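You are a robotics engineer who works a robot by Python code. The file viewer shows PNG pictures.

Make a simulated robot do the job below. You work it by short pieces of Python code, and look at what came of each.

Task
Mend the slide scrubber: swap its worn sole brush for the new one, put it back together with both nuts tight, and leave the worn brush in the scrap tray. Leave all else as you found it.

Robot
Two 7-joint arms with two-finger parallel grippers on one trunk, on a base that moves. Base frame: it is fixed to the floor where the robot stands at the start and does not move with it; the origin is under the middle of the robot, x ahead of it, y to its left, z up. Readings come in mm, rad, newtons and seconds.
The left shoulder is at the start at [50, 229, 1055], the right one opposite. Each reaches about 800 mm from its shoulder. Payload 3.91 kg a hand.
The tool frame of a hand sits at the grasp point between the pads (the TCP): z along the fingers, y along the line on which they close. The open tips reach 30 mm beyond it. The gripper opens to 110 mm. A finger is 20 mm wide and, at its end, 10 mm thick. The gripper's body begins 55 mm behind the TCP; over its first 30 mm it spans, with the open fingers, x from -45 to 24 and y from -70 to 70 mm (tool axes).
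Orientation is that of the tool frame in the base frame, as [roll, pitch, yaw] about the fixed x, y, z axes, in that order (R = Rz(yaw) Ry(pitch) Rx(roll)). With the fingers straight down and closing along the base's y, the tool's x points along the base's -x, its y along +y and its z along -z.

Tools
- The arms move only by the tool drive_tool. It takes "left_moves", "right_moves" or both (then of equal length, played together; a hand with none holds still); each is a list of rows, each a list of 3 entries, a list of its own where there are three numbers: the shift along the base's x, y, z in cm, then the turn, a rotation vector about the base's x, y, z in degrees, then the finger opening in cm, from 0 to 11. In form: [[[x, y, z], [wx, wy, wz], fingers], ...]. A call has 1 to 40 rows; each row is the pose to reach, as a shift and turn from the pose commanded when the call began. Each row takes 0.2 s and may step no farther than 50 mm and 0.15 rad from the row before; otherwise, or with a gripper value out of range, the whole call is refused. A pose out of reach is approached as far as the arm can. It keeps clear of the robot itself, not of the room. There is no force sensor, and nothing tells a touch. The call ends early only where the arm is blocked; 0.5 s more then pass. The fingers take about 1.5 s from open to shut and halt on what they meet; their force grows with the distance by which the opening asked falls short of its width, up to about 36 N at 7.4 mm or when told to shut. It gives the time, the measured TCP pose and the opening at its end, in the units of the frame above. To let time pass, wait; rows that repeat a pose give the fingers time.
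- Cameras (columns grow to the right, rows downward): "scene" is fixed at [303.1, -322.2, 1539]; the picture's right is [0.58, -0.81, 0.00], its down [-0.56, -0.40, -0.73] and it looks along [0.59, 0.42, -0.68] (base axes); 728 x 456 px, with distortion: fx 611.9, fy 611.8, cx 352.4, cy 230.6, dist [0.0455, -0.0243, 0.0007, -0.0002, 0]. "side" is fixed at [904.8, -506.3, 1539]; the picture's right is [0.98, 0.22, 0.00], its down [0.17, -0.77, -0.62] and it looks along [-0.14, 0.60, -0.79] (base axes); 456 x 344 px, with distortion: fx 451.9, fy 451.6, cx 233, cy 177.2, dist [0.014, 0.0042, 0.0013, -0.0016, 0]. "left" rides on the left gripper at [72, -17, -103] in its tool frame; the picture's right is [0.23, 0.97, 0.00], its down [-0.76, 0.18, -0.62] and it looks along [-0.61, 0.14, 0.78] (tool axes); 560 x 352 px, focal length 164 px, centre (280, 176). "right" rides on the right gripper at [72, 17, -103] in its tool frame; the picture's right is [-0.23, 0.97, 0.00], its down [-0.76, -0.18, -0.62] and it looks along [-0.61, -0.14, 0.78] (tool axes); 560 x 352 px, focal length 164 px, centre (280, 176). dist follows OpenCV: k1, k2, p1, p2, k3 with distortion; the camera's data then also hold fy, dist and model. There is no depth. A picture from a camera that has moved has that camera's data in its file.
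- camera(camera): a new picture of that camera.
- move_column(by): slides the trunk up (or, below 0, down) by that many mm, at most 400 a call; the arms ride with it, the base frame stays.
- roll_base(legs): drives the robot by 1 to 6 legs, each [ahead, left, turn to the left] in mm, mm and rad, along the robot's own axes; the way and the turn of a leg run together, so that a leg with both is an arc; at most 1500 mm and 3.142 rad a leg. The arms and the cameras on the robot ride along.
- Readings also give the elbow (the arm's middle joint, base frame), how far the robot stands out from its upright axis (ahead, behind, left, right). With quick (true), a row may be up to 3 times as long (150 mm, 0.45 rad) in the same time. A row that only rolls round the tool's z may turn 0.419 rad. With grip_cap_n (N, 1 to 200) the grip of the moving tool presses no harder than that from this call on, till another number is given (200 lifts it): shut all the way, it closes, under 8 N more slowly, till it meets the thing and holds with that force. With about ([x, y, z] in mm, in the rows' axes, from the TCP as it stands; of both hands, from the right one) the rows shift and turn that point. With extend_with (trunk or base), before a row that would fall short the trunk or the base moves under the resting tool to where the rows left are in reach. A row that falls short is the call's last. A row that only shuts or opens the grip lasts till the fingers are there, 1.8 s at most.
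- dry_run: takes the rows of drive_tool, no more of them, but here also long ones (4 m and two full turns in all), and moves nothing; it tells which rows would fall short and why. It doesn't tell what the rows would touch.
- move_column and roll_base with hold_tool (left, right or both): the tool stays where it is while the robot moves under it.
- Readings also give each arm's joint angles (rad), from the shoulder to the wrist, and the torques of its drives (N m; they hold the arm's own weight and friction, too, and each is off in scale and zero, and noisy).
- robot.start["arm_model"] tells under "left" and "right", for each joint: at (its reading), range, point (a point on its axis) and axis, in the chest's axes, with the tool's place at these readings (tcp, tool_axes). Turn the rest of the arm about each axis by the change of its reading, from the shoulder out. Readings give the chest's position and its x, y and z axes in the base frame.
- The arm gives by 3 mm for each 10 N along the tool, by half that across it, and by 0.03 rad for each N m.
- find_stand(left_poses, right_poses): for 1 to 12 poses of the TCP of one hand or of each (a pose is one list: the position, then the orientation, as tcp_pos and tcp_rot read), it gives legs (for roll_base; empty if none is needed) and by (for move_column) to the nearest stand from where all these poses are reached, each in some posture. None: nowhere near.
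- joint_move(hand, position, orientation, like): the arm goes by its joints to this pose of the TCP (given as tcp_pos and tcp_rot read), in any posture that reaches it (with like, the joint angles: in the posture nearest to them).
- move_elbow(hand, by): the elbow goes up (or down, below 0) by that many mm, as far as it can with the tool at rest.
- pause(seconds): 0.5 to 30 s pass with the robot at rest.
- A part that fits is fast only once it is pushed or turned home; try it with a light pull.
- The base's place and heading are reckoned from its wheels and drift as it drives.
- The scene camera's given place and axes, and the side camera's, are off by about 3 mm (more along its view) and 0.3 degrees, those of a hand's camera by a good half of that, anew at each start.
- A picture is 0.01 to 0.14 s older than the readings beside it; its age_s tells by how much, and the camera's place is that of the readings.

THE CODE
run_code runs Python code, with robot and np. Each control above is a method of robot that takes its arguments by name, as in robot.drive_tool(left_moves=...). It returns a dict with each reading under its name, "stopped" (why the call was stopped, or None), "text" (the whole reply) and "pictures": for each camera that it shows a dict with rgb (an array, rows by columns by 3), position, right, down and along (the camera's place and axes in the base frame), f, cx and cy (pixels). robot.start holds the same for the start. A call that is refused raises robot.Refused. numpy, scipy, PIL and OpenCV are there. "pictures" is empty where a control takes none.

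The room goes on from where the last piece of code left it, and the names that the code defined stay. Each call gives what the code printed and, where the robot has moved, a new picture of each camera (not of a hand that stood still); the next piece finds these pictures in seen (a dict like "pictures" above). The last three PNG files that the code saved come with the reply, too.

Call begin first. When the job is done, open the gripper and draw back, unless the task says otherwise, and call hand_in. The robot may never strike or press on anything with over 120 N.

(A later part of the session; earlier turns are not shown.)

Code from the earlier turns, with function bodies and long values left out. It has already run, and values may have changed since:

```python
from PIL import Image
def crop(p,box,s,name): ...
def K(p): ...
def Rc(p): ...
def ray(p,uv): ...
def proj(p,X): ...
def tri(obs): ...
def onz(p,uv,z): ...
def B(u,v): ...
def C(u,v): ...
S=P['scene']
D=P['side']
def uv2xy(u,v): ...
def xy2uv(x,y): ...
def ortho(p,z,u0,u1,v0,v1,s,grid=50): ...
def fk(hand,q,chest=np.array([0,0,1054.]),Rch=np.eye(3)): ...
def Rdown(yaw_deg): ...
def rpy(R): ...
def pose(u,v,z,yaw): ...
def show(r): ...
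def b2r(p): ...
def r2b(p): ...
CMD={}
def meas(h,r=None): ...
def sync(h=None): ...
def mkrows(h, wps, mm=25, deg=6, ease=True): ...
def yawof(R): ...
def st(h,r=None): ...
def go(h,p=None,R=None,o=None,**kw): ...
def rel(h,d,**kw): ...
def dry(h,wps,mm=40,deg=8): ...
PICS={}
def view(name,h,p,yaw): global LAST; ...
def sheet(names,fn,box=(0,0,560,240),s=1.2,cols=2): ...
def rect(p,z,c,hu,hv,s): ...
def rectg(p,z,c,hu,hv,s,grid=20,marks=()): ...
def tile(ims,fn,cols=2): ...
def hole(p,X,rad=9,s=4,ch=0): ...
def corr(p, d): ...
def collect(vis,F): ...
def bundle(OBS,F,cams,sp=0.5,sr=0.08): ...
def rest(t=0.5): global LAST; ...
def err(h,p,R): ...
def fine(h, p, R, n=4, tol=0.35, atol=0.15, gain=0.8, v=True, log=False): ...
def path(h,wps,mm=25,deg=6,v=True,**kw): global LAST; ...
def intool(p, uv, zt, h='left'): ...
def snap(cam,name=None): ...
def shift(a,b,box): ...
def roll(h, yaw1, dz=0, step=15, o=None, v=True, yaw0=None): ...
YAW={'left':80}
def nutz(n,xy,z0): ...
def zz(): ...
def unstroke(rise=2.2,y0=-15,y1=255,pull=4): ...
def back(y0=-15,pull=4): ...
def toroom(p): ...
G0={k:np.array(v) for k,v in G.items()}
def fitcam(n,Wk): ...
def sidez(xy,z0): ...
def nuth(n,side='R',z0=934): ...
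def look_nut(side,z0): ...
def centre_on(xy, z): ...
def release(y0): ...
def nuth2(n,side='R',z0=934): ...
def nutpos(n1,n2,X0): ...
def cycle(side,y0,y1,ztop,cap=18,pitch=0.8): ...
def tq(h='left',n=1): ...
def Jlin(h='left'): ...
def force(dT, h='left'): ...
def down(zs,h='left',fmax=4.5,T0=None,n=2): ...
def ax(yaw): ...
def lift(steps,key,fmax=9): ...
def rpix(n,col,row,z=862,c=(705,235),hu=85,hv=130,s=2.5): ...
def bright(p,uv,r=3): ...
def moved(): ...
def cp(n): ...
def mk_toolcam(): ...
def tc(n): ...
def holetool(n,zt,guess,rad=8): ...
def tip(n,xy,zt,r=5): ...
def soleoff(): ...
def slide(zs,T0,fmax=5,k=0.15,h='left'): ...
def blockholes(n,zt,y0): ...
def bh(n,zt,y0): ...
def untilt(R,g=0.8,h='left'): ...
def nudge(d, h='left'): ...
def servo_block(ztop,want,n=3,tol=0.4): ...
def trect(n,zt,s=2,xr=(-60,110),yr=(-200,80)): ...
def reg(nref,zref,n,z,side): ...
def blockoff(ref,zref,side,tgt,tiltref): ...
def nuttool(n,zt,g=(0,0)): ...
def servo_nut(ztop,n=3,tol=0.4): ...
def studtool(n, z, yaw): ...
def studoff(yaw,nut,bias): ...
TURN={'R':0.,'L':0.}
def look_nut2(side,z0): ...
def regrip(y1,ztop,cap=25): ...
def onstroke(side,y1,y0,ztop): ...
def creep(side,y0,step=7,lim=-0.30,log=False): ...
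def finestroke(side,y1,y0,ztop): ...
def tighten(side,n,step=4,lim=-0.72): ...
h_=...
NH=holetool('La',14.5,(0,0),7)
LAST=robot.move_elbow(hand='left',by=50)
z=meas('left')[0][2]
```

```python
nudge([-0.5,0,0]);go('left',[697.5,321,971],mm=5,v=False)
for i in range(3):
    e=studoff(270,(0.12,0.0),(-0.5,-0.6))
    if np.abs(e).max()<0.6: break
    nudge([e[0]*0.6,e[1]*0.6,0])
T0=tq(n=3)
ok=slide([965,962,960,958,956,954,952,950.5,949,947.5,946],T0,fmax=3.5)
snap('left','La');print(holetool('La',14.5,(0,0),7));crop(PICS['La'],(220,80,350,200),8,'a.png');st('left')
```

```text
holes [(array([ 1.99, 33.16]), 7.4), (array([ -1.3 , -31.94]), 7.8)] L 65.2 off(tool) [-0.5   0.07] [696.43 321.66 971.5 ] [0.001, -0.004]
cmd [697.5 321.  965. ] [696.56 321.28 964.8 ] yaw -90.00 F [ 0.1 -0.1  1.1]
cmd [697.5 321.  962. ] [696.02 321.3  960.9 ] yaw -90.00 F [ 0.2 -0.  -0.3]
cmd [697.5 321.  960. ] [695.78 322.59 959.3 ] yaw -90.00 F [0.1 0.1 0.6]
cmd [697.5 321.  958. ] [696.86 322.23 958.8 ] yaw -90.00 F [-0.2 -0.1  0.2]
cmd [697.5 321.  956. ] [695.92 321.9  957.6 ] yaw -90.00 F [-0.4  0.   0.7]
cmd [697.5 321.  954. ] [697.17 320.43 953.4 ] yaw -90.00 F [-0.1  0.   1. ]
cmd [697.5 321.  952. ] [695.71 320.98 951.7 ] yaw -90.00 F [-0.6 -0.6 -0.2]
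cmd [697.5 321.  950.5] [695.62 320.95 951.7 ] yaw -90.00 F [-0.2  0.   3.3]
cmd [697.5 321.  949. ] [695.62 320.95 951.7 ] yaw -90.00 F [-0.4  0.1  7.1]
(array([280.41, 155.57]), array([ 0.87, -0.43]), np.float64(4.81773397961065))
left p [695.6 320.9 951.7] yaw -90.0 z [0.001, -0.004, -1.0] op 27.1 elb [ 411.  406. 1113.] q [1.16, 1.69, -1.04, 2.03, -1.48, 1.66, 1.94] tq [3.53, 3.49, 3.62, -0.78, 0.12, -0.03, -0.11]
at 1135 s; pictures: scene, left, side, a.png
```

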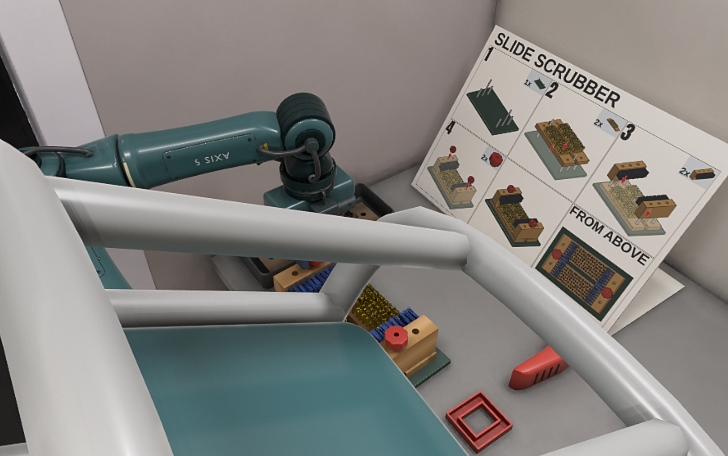

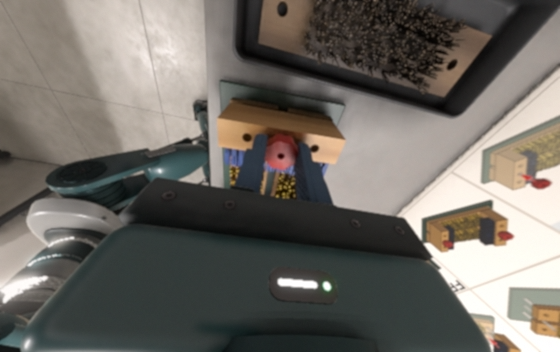

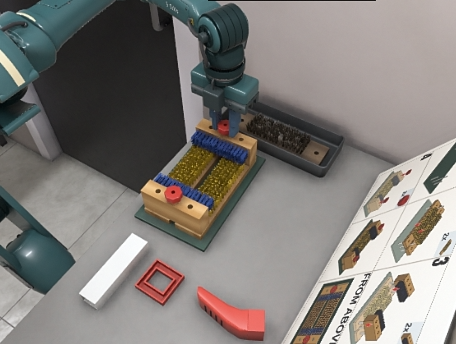

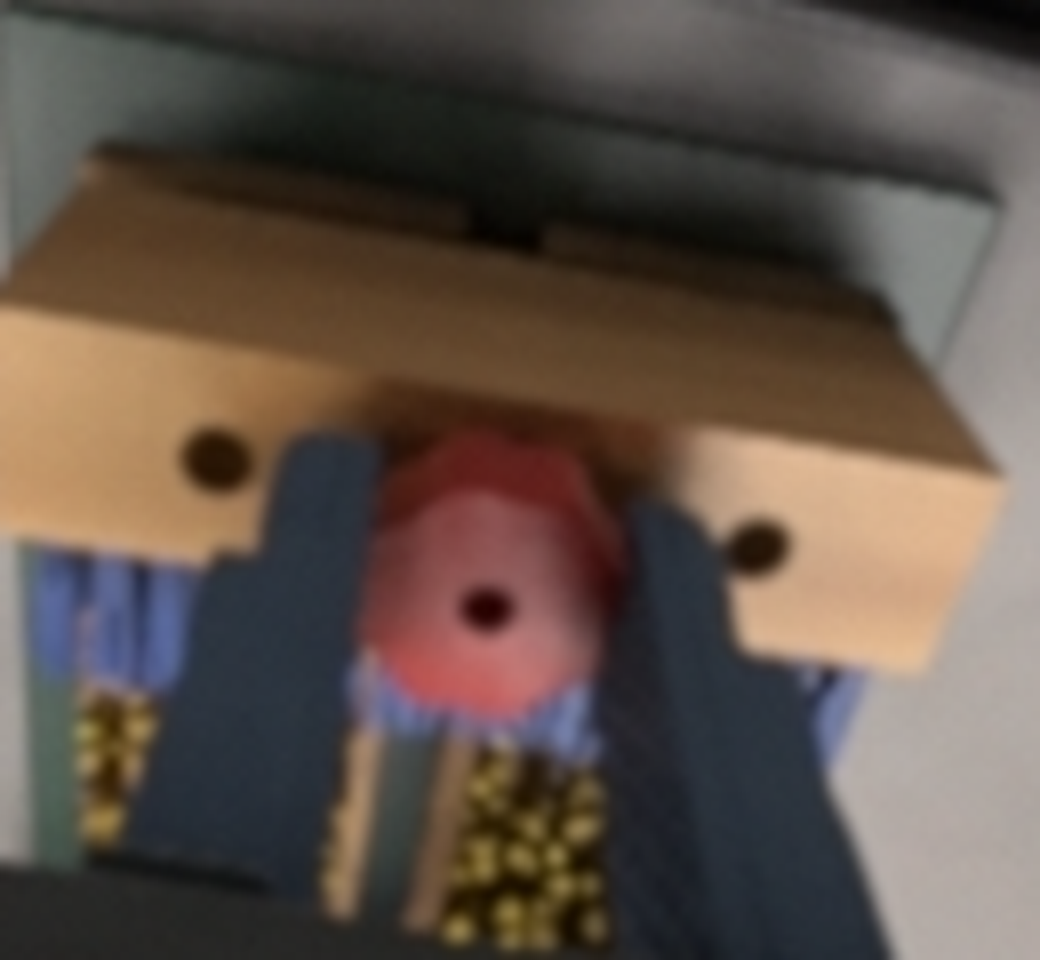

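```python
rel('left',[0,0,0.7],v=False)
roll('left',0,-0.6,step=8,v=False);TURN['L']=270.;rest();st('left');print(force(tq(n=2)-T0),moved())
go('left',o=4.5,v=False);rel('left',[0,0,1.2],v=False)
G0['Lh1'][:2]=[664.3,320]
X=look_nut2('L',935.3);print('nut',X,meas('left')[0])
zt=935.1
for i in range(2): zt=onstroke('L',315,0,zt);st('left')
crop(PICS['Lx'],(220,80,350,210),6,'a.png')
```

```text
left p [696.  320.8 950.8] yaw 0.4 z [0.003, 0.002, -1.0] op 27.1 elb [ 410.  412. 1110.] q [1.08, 1.69, -0.96, 2.02, -1.46, 1.66, -2.77] tq [3.85, 4.67, 4.43, -0.68, 0.14, 0.04, -0.23] 
[0.04 0.04 4.34] (([0.33, 0.02], 0.969), ([0.6, -0.03], 0.996), ([0.35, 0.33], 0.855))
nut [697.97 322.01 932.87] [695.27 321.04 950.2 ]
  regrip off [ 0.01 -0.03] op 27.1 F [-0.25  0.23  1.39] [696.63 320.46 948.6 ]
  end F [ 1.13  2.5  -0.05] t7 -0.09 turns 1.62 (([0.34, 0.01], 0.968), ([0.57, -0.01], 0.996), ([0.37, 0.35], 0.846))
nut [697.5  321.58 931.96]
left p [695.2 320.4 948.8] yaw 0.0 z [-0.0, 0.002, -1.0] op 45.3 elb [ 409.  411. 1112.] q [1.01, 1.7, -0.89, 2.03, -1.46, 1.65, -2.77] tq [5.54, 4.72, 5.71, -0.55, 0.01, 0.05, 0.0] 
  regrip off [-0.07  0.82] op 27.0 F [0.27 0.39 0.39] [696.44 320.71 949.2 ]
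  end F [1.12 1.85 2.26] t7 -0.07 turns 2.50 (([0.37, -0.0], 0.962), ([0.56, -0.01], 0.996), ([0.41, 0.31], 0.844))
nut [699.08 322.17 931.08]
left p [697.7 320.5 947.4] yaw 0.1 z [-0.0, 0.002, -1.0] op 44.8 elb [ 411.  410. 1114.] q [0.9, 1.71, -0.79, 2.03, -1.45, 1.64, -2.77] tq [5.42, 6.74, 5.94, -0.83, 0.16, 0.06, -0.01]
at 1179 s; pictures: scene, left, side, a.png
```

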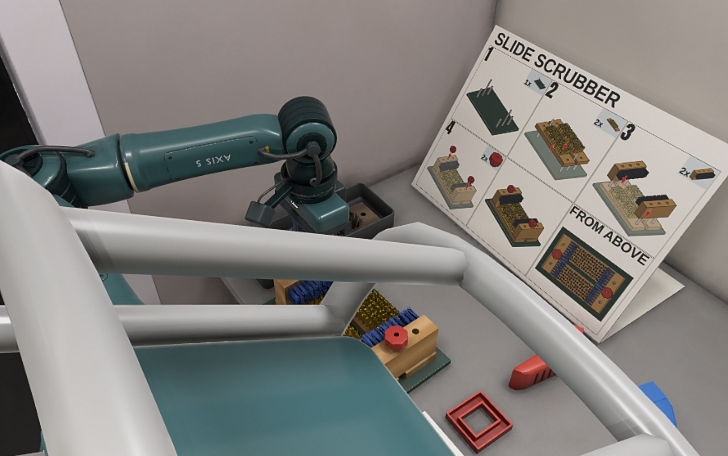

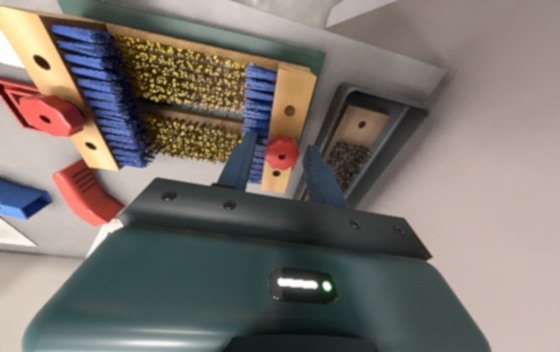

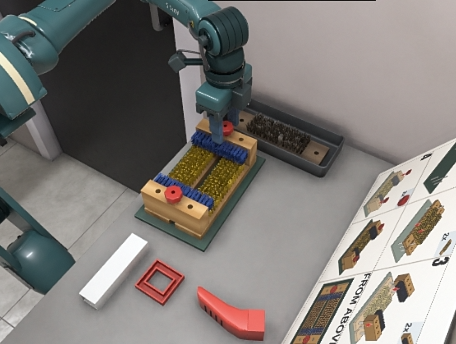

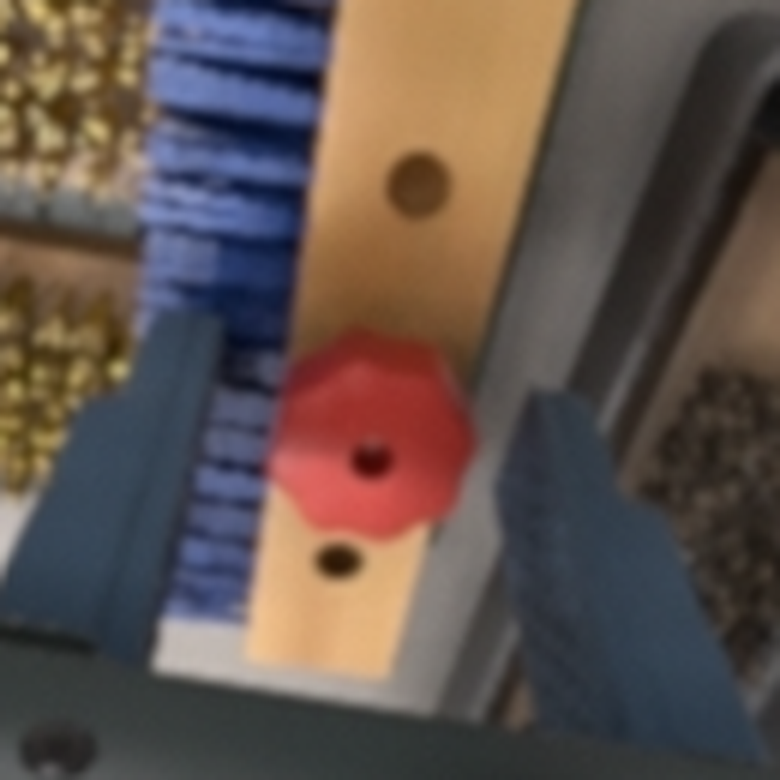

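```python
hit,zt=finestroke('L',315,0,933.6)
if not hit: hit,zt=finestroke('L',315,0,zt)
print(hit);st('left')
```

```text
regrip off [-0.56 -0.73] op 26.7 F [ 0.52  0.2  -0.21] [697.55 320.57 947.9 ]
 t7 [0.0, -0.13, -0.12, -0.26, -0.13, -0.12, -0.13, -0.05, -0.12, -0.16, -0.18, -0.08, -0.03, -0.09, -0.07, -0.15, -0.15, -0.07, -0.15, -0.21, -0.14, -0.18, -0.16, -0.12, -0.08, -0.14, -0.15, -0.11, -0.12, -0.09, -0.09, -0.07, -0.09, -0.18, -0.07, -0.11, -0.09, -0.1, -0.15, -0.19, -0.08, -0.16, -0.14, -0.19, -0.19]
  yaw 0 turns 3.38 (([0.42, 0.07], 0.957), ([0.58, -0.02], 0.996), ([0.43, 0.31], 0.835))
nut [698.8  321.66 929.97]
  regrip off [ 0.39 -0.48] op 27.0 F [1.39 2.05 0.42] [696.41 320.49 948.5 ]
 t7 [-0.12, -0.06, -0.21, -0.2, -0.1, -0.11, -0.16, -0.12, -0.16, -0.12, -0.12, -0.16, -0.17, -0.09, -0.14, -0.14, -0.04, -0.12, -0.19, -0.13, -0.08, -0.11, -0.19, -0.13, -0.11, -0.19, -0.21, -0.2, -0.27, -0.18, -0.26, -0.31, -0.23, -0.32, -0.34, -0.36] -0.27 lag [0.3, 0.5, 0.6, 0.3]
  yaw 63 turns 4.08 (([0.39, 0.04], 0.956), ([0.58, -0.01], 0.995), ([0.39, 0.33], 0.847))
True
left p [696.4 320.6 947.5] yaw 63.2 z [-0.003, 0.004, -1.0] op 27.0 elb [ 409.  410. 1114.] q [0.72, 1.73, -0.6, 2.02, -1.41, 1.64, -1.68] tq [4.84, 6.92, 5.71, 0.18, 0.64, 0.08, -0.27]
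at 1242 s; pictures: scene, left, side
```

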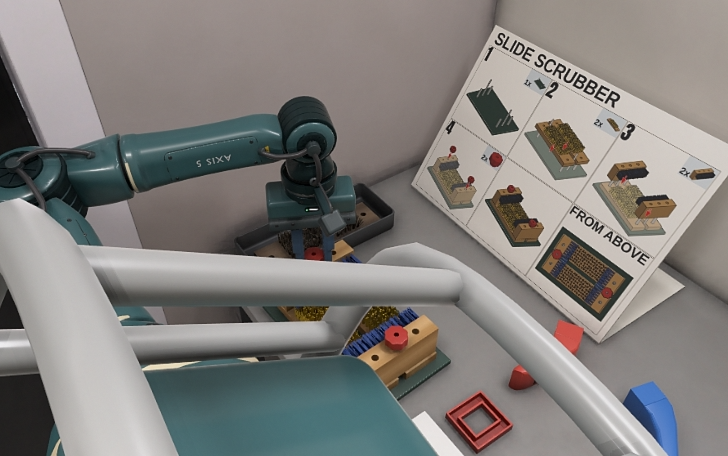

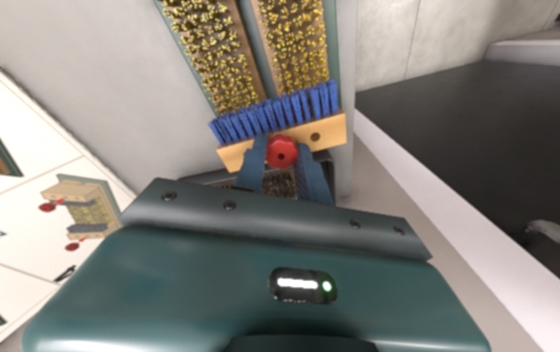

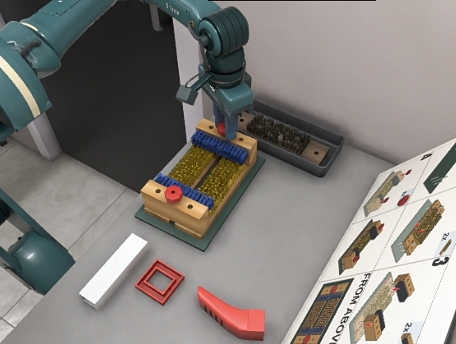

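```python
h_=tighten('L',12,step=4,lim=-0.66)
print(h_,YAW['left'],TURN['L']/360)
if not h_:
    y=YAW['left'];roll('left',y+0.5,step=8,v=False);go('left',o=4.5,v=False)
    T=regrip(y+90,932.0,cap=200)
    h_=tighten('L',12,step=4,lim=-0.62)
print(h_,TURN['L']/360,TURN['R']/360);st('left')
```

```text
yaw 59 t7 -0.35 -0.22 lag 0.4 0.1 op 27.0 ([0.01, 0.01], 1.0)
yaw 55 t7 -0.37 -0.25 lag 0.4 0.0 op 27.0 ([-0.01, -0.0], 1.0)
yaw 51 t7 -0.40 -0.27 lag 0.1 -0.1 op 27.0 ([0.0, -0.01], 1.0)
yaw 47 t7 -0.33 -0.21 lag 0.8 0.3 op 27.0 ([-0.0, 0.0], 1.0)
yaw 43 t7 -0.37 -0.18 lag 0.7 0.3 op 27.0 ([-0.01, 0.0], 1.0)
yaw 39 t7 -0.33 -0.22 lag 0.8 0.4 op 27.0 ([0.03, 0.01], 1.0)
yaw 35 t7 -0.42 -0.20 lag 0.6 0.1 op 27.0 ([0.01, -0.01], 0.999)
yaw 31 t7 -0.34 -0.29 lag 0.7 0.1 op 27.0 ([0.02, -0.02], 0.999)
yaw 27 t7 -0.44 -0.26 lag 0.5 0.0 op 27.0 ([0.04, -0.01], 0.999)
yaw 23 t7 -0.41 -0.23 lag 0.7 0.2 op 27.0 ([0.03, 0.0], 1.0)
yaw 19 t7 -0.43 -0.24 lag 0.6 0.2 op 27.0 ([0.03, -0.01], 1.0)
yaw 15 t7 -0.45 -0.24 lag 0.8 0.3 op 27.0 ([0.01, -0.0], 0.999)
False 15 4.208333333333333
  regrip off [-1.23 -0.16] op 27.0 F [-2.12 -0.65  0.27] [696.49 321.78 947.  ]
yaw 101 t7 -0.38 -0.34 lag 1.1 0.2 op 27.0 ([0.02, 0.02], 1.0)
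yaw 97 t7 -0.46 -0.28 lag 0.8 0.5 op 27.0 ([0.0, 0.02], 1.0)
yaw 93 t7 -0.49 -0.24 lag 0.9 0.4 op 27.0 ([-0.02, -0.01], 0.999)
yaw 89 t7 -0.54 -0.29 lag 1.0 0.4 op 27.0 ([-0.01, 0.01], 1.0)
yaw 85 t7 -0.49 -0.26 lag 0.8 0.3 op 27.0 ([-0.05, 0.02], 1.0)
yaw 81 t7 -0.51 -0.27 lag 0.6 0.1 op 27.0 ([-0.03, 0.03], 1.0)
yaw 77 t7 -0.47 -0.27 lag 0.8 0.4 op 27.0 ([-0.02, 0.01], 1.0)
yaw 73 t7 -0.53 -0.30 lag 0.8 0.4 op 27.0 ([-0.02, 0.02], 1.0)
yaw 69 t7 -0.54 -0.28 lag 1.1 0.5 op 27.0 ([-0.02, 0.0], 1.0)
yaw 65 t7 -0.54 -0.35 lag 0.7 0.2 op 27.0 ([-0.02, 0.01], 1.0)
yaw 61 t7 -0.56 -0.34 lag 1.2 0.3 op 27.0 ([-0.02, -0.0], 1.0)
yaw 57 t7 -0.55 -0.27 lag 1.0 0.5 op 27.0 ([-0.03, -0.01], 1.0)
False 4.341666666666667 4.347222222222221
left p [696.5 321.8 946.9] yaw 57.5 z [-0.003, 0.002, -1.0] op 27.0 elb [ 410.  407. 1116.] q [0.74, 1.73, -0.62, 2.02, -1.41, 1.64, -1.78] tq [4.54, 7.08, 5.7, -0.8, 0.08, 0.18, -0.2]
at 1284 s; pictures: scene, left, side
```

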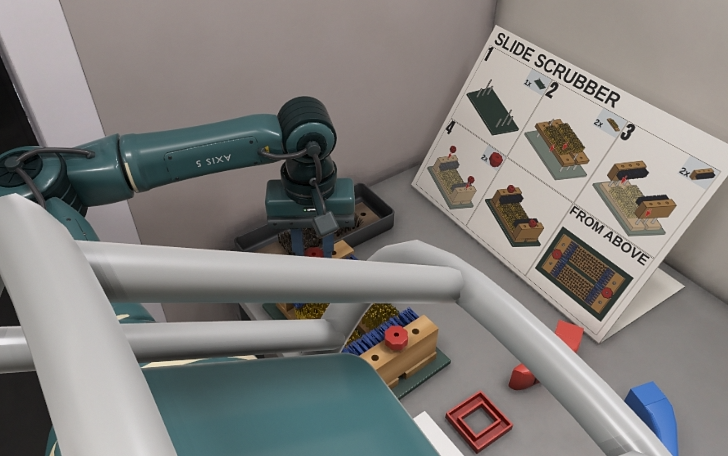

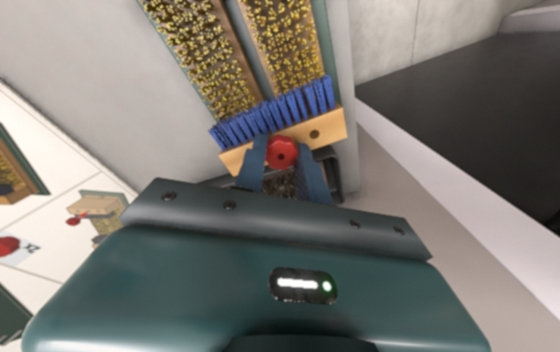

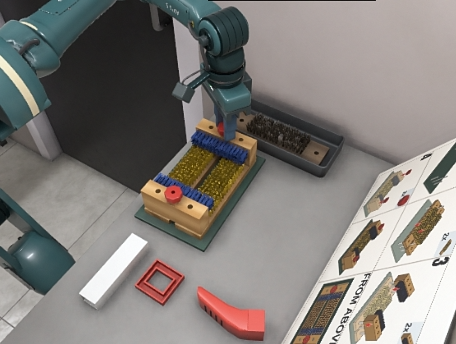

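```python
y=YAW['left']
go('left',R=Rdown(y+5),deg=1,v=False);YAW['left']=y+5;TURN['L']-=5;t1=LAST['left_joint torques'][6];rest();print('loosening torque',t1,tq(n=3)[6],'(at the start: 0.12 moving, 0.06 at rest)')
h_=tighten('L',4,step=4,lim=-0.68);print(TURN['L']/360)
```

```text
loosening torque 0.38 0.13333333333333333 (at the start: 0.12 moving, 0.06 at rest)
yaw 58 t7 -0.51 -0.28 lag 1.3 0.2 op 27.0 ([0.01, 0.01], 1.0)
yaw 54 t7 -0.61 -0.28 lag 1.1 0.5 op 27.0 ([0.01, -0.01], 1.0)
yaw 50 t7 -0.63 -0.36 lag 0.8 0.3 op 27.0 ([0.01, 0.03], 1.0)
yaw 46 t7 -0.67 -0.29 lag 0.7 0.2 op 27.0 ([0.02, 0.02], 1.0)
4.372222222222222
at 1292 s; pictures: scene, left, side
```

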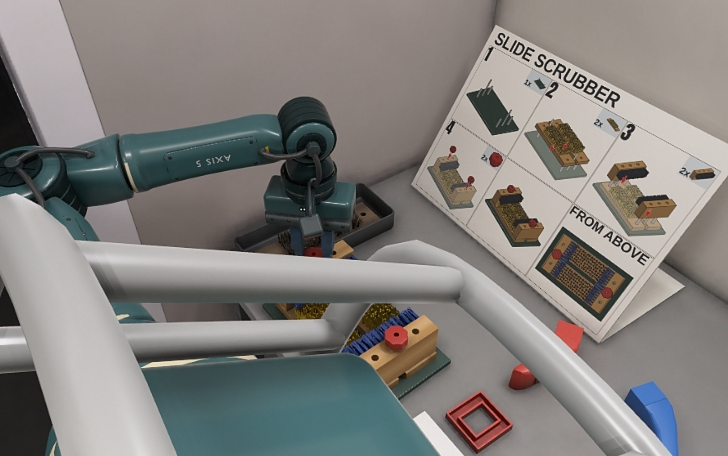

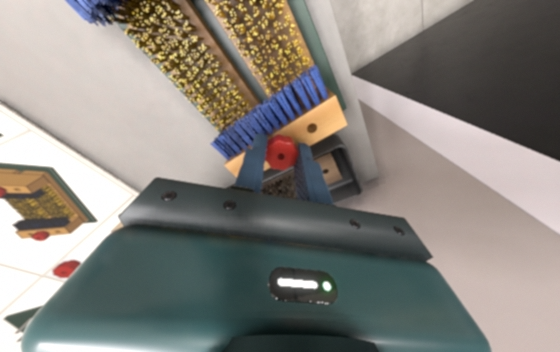

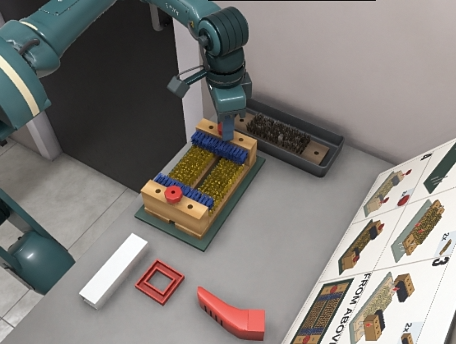

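```python
roll('left',YAW['left']+0.4,step=8,v=False);go('left',o=4.5,v=False);rest()
rel('left',[0,0,20],mm=5,v=False);rel('left',[0,0,30],mm=15)
dry('left',[([760,280,1000],Rdown(55),None),([706,146,1000],None,None),([706,146,947],None,None)])
go('left',[760,280,1000],Rdown(55),mm=12);YAW['left']=55
go('left',[706,146,995],mm=12)
```

```text
left p [693.8 321.2 999.4] yaw 46.8 z [-0.001, 0.003, -1.0] op 44.8 elb [ 418.  406. 1102.] q [0.79, 1.67, -0.46, 1.97, -1.37, 1.85, -1.95] tq [5.21, 6.79, 5.82, -1.04, 0.02, 0.07, -0.08] 
every row is in reach
left p [758.  281.4 999.2] yaw 55.2 z [-0.002, 0.001, -1.0] op 44.8 elb [ 514.  395. 1061.] q [1.17, 1.32, -0.74, 1.85, -1.54, 2.02, -1.67] tq [8.35, 3.75, 5.8, -0.06, 0.16, -0.08, -0.04] 
left p [704.2 146.2 994.7] yaw 55.1 z [-0.002, 0.002, -1.0] op 44.8 elb [ 553.  380. 1072.] q [1.44, 1.2, -1.02, 2.23, -1.34, 1.94, -1.11] tq [8.16, 1.4, 5.13, -1.46, 0.1, -0.06, -0.09]
at 1301 s; pictures: scene, left, side
```

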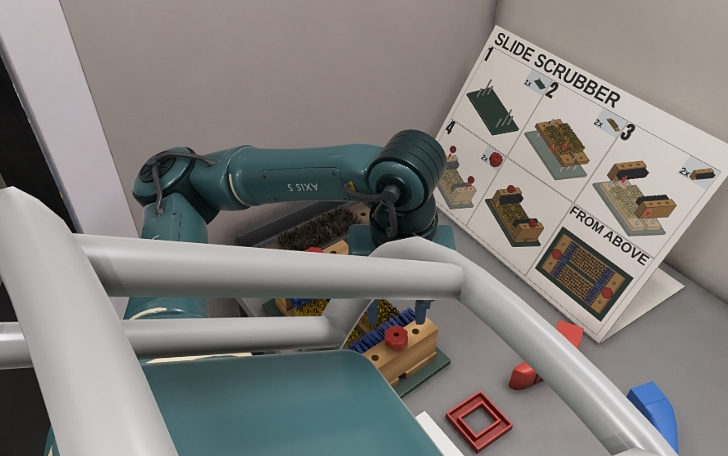

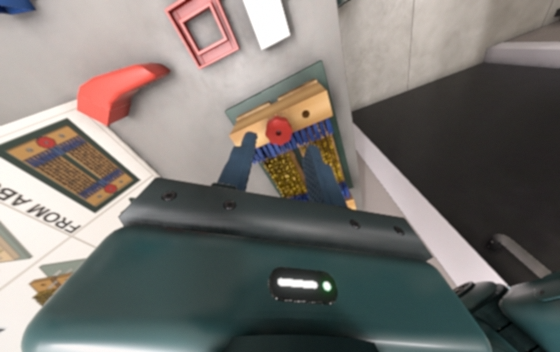

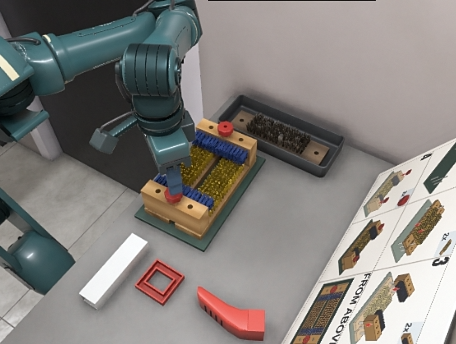

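```python
go('left',[707,146,970],mm=8,v=False);servo_nut(932.0,n=2,tol=0.7)
go('left',[707,146,948],mm=6,v=False);servo_nut(932.0,n=2,tol=0.7)
go('left',o=0,v=False,grip_cap_n=200);rest();st('left')
tighten('R',2,step=4,lim=-0.7)
roll('left',YAW['left']+0.4,step=8,v=False);go('left',o=5.0,v=False);rest()
rel('left',[0,0,20],mm=5,v=False);rel('left',[0,0,35],mm=15)
```

```text
nut [ 0.81 -0.79] [704.78 147.43 969.7 ]
nut [0.09 0.18] [706.33 145.42 968.5 ]
nut [-0.02  0.07] [706.04 145.96 948.2 ]
left p [706.  146.  948.2] yaw 55.2 z [-0.0, 0.0, -1.0] op 26.8 elb [ 543.  385. 1060.] q [1.33, 1.23, -1.07, 2.26, -1.46, 1.83, -1.15] tq [8.21, 1.42, 4.73, -0.48, 0.04, 0.23, 0.04] 
yaw 51 t7 -0.53 -0.28 lag 0.8 0.2 op 26.8 ([0.02, -0.02], 1.0)
yaw 47 t7 -0.60 -0.26 lag 1.1 0.2 op 26.8 ([0.01, 0.0], 1.0)
left p [ 706.1  145.4 1000.8] yaw 47.2 z [-0.003, 0.0, -1.0] op 50.0 elb [ 558.  381. 1082.] q [1.41, 1.19, -1.0, 2.22, -1.35, 1.94, -1.25] tq [8.46, 1.66, 4.95, -1.07, 0.26, 0.08, -0.08]
at 1313 s; pictures: scene, left, side
```

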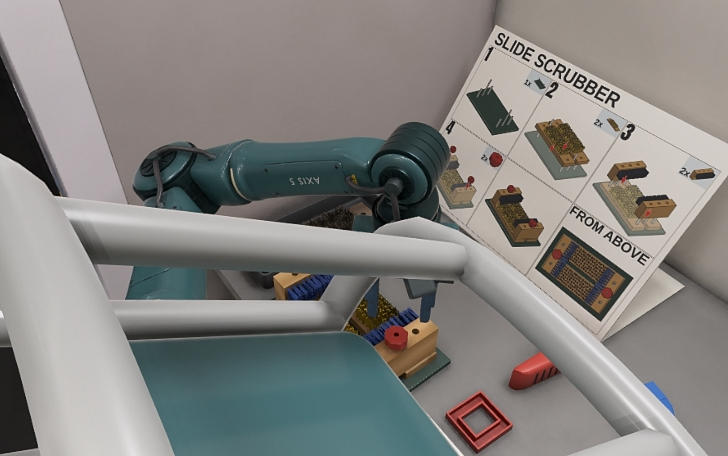

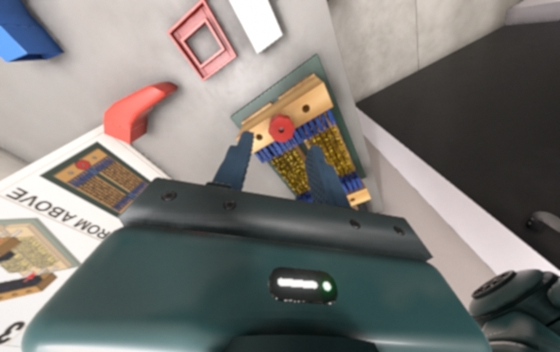

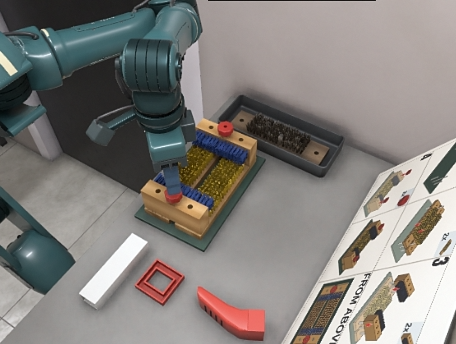

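```python
LAST=robot.move_elbow(hand='left',by=70)
go('left',[740,60,1090],Rdown(0),11.0,mm=15)
LAST=robot.roll_base(legs=[[-240,0,0]]);print(LAST['stopped'],LAST['robot x, y, heading'],LAST['stands out'])
rest(2)
s=robot.camera(camera='side')['pictures']['side'];c=robot.camera(camera='scene')['pictures']['scene']
def two(a,b,box,sc,fn):
    ims=[np.array(Image.fromarray(x['rgb']).crop(box).resize((int((box[2]-box[0])*sc),int((box[3]-box[1])*sc)),Image.LANCZOS)) for x in (a,b)]
    Image.fromarray(np.hstack(ims)).save(fn)
two(D,s,(70,80,360,344),2.6,'a.png');two(S,c,(220,170,560,456),2.2,'b.png')
for nm,box in dict(bar=(75,228,155,312),frame=(132,256,188,308),red=(192,282,268,344),tray=(315,130,350,180),card=(370,170,450,300),plate=(195,238,215,256)).items(): print(nm,shift(D,s,box))
```

```text
left p [ 739.5   57.6 1089. ] yaw -0.0 z [0.001, 0.001, -1.0] op 110.0 elb [ 610.  319. 1207.] q [2.13, 0.85, -1.61, 1.96, -1.07, 1.78, -1.98] tq [9.85, -2.44, 4.78, -3.45, 0.07, -0.04, -0.1] 
None [76.3, -163.5, -0.352] [483.0, 295.0, 510.0, 485.0]
bar ([0.0, 0.09], 0.981)
frame ([0.01, -0.03], 0.998)
red ([0.01, -0.0], 0.994)
tray ([0.36, 0.11], 0.876)
card ([-0.02, 0.01], 0.999)
plate ([0.61, 0.01], 0.995)
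at 1321 s; pictures: scene, right, left, side, a.png, b.png
```

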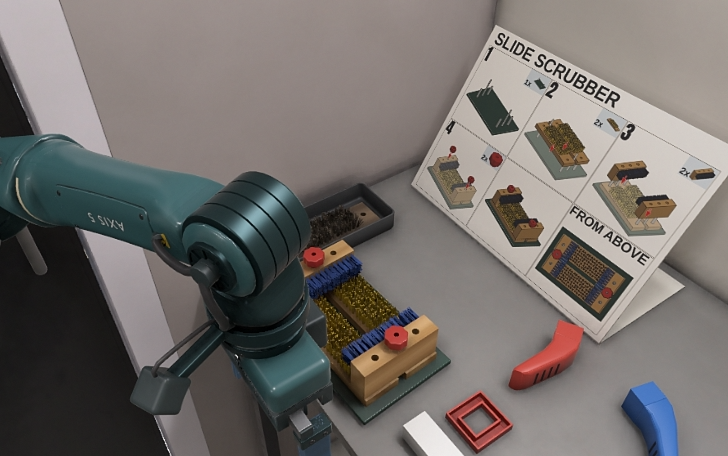

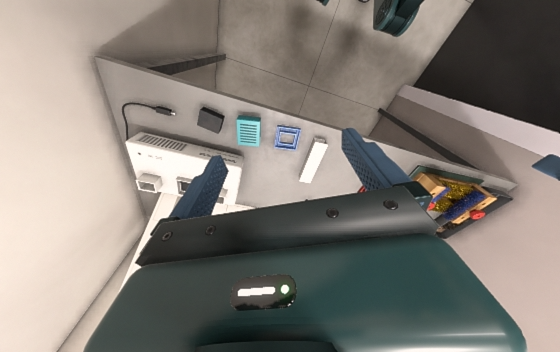

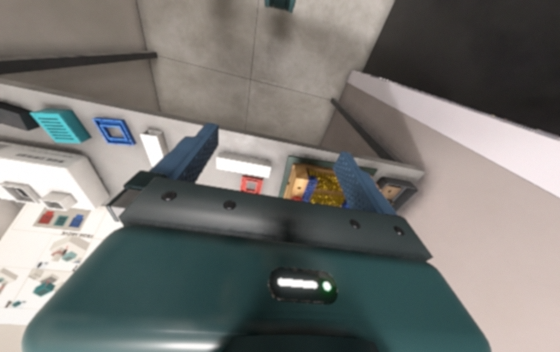

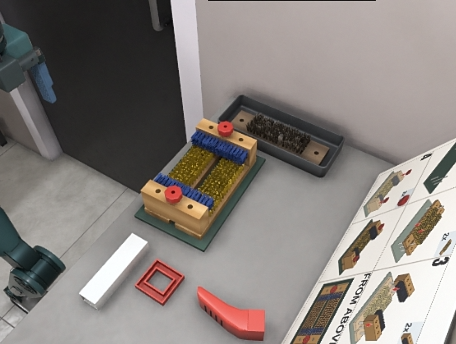

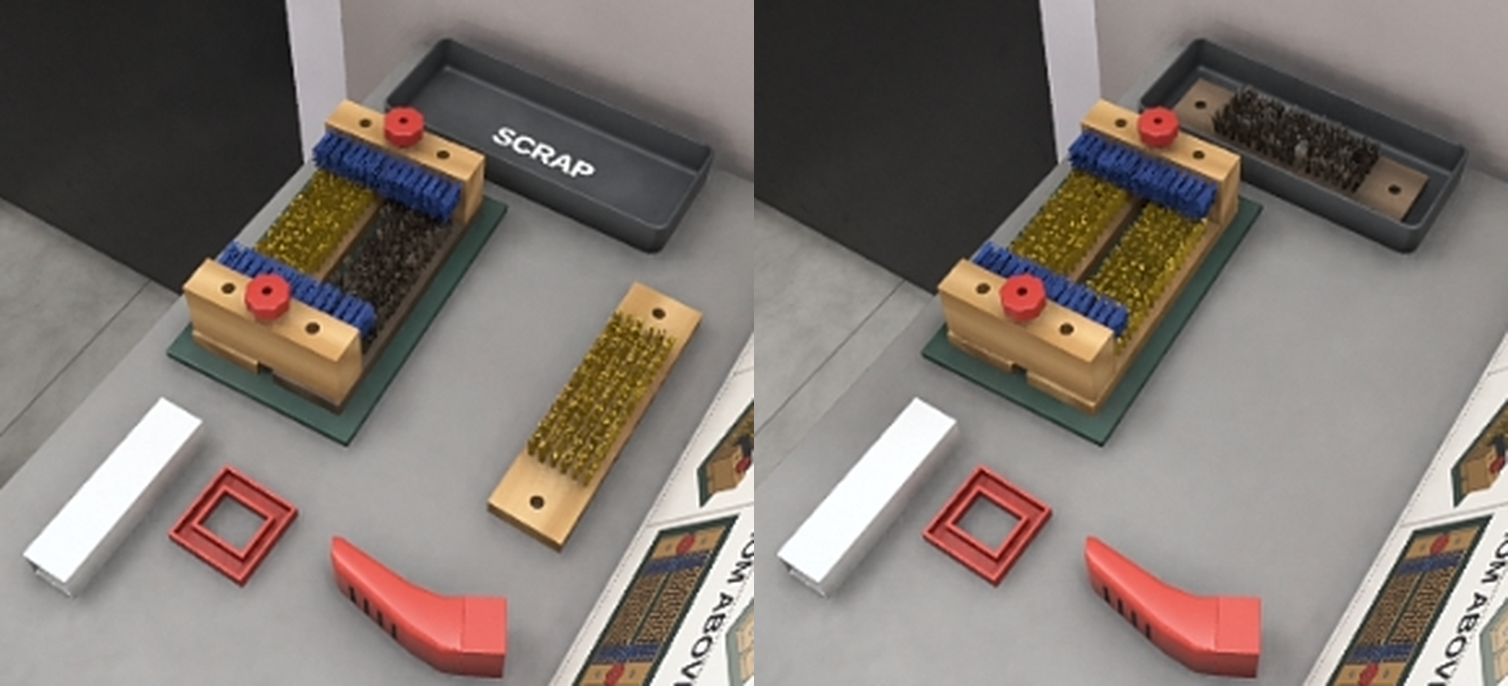

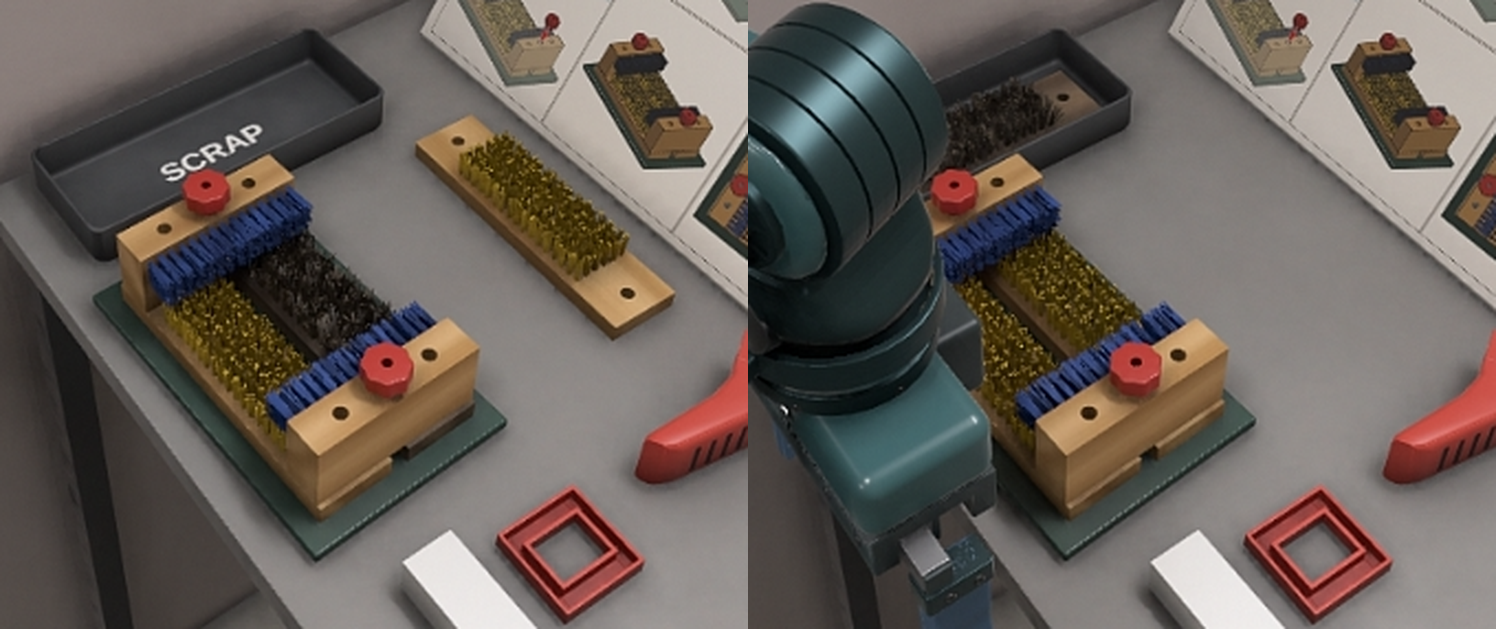

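Request:
hand_in()

```text
Handed in.
```

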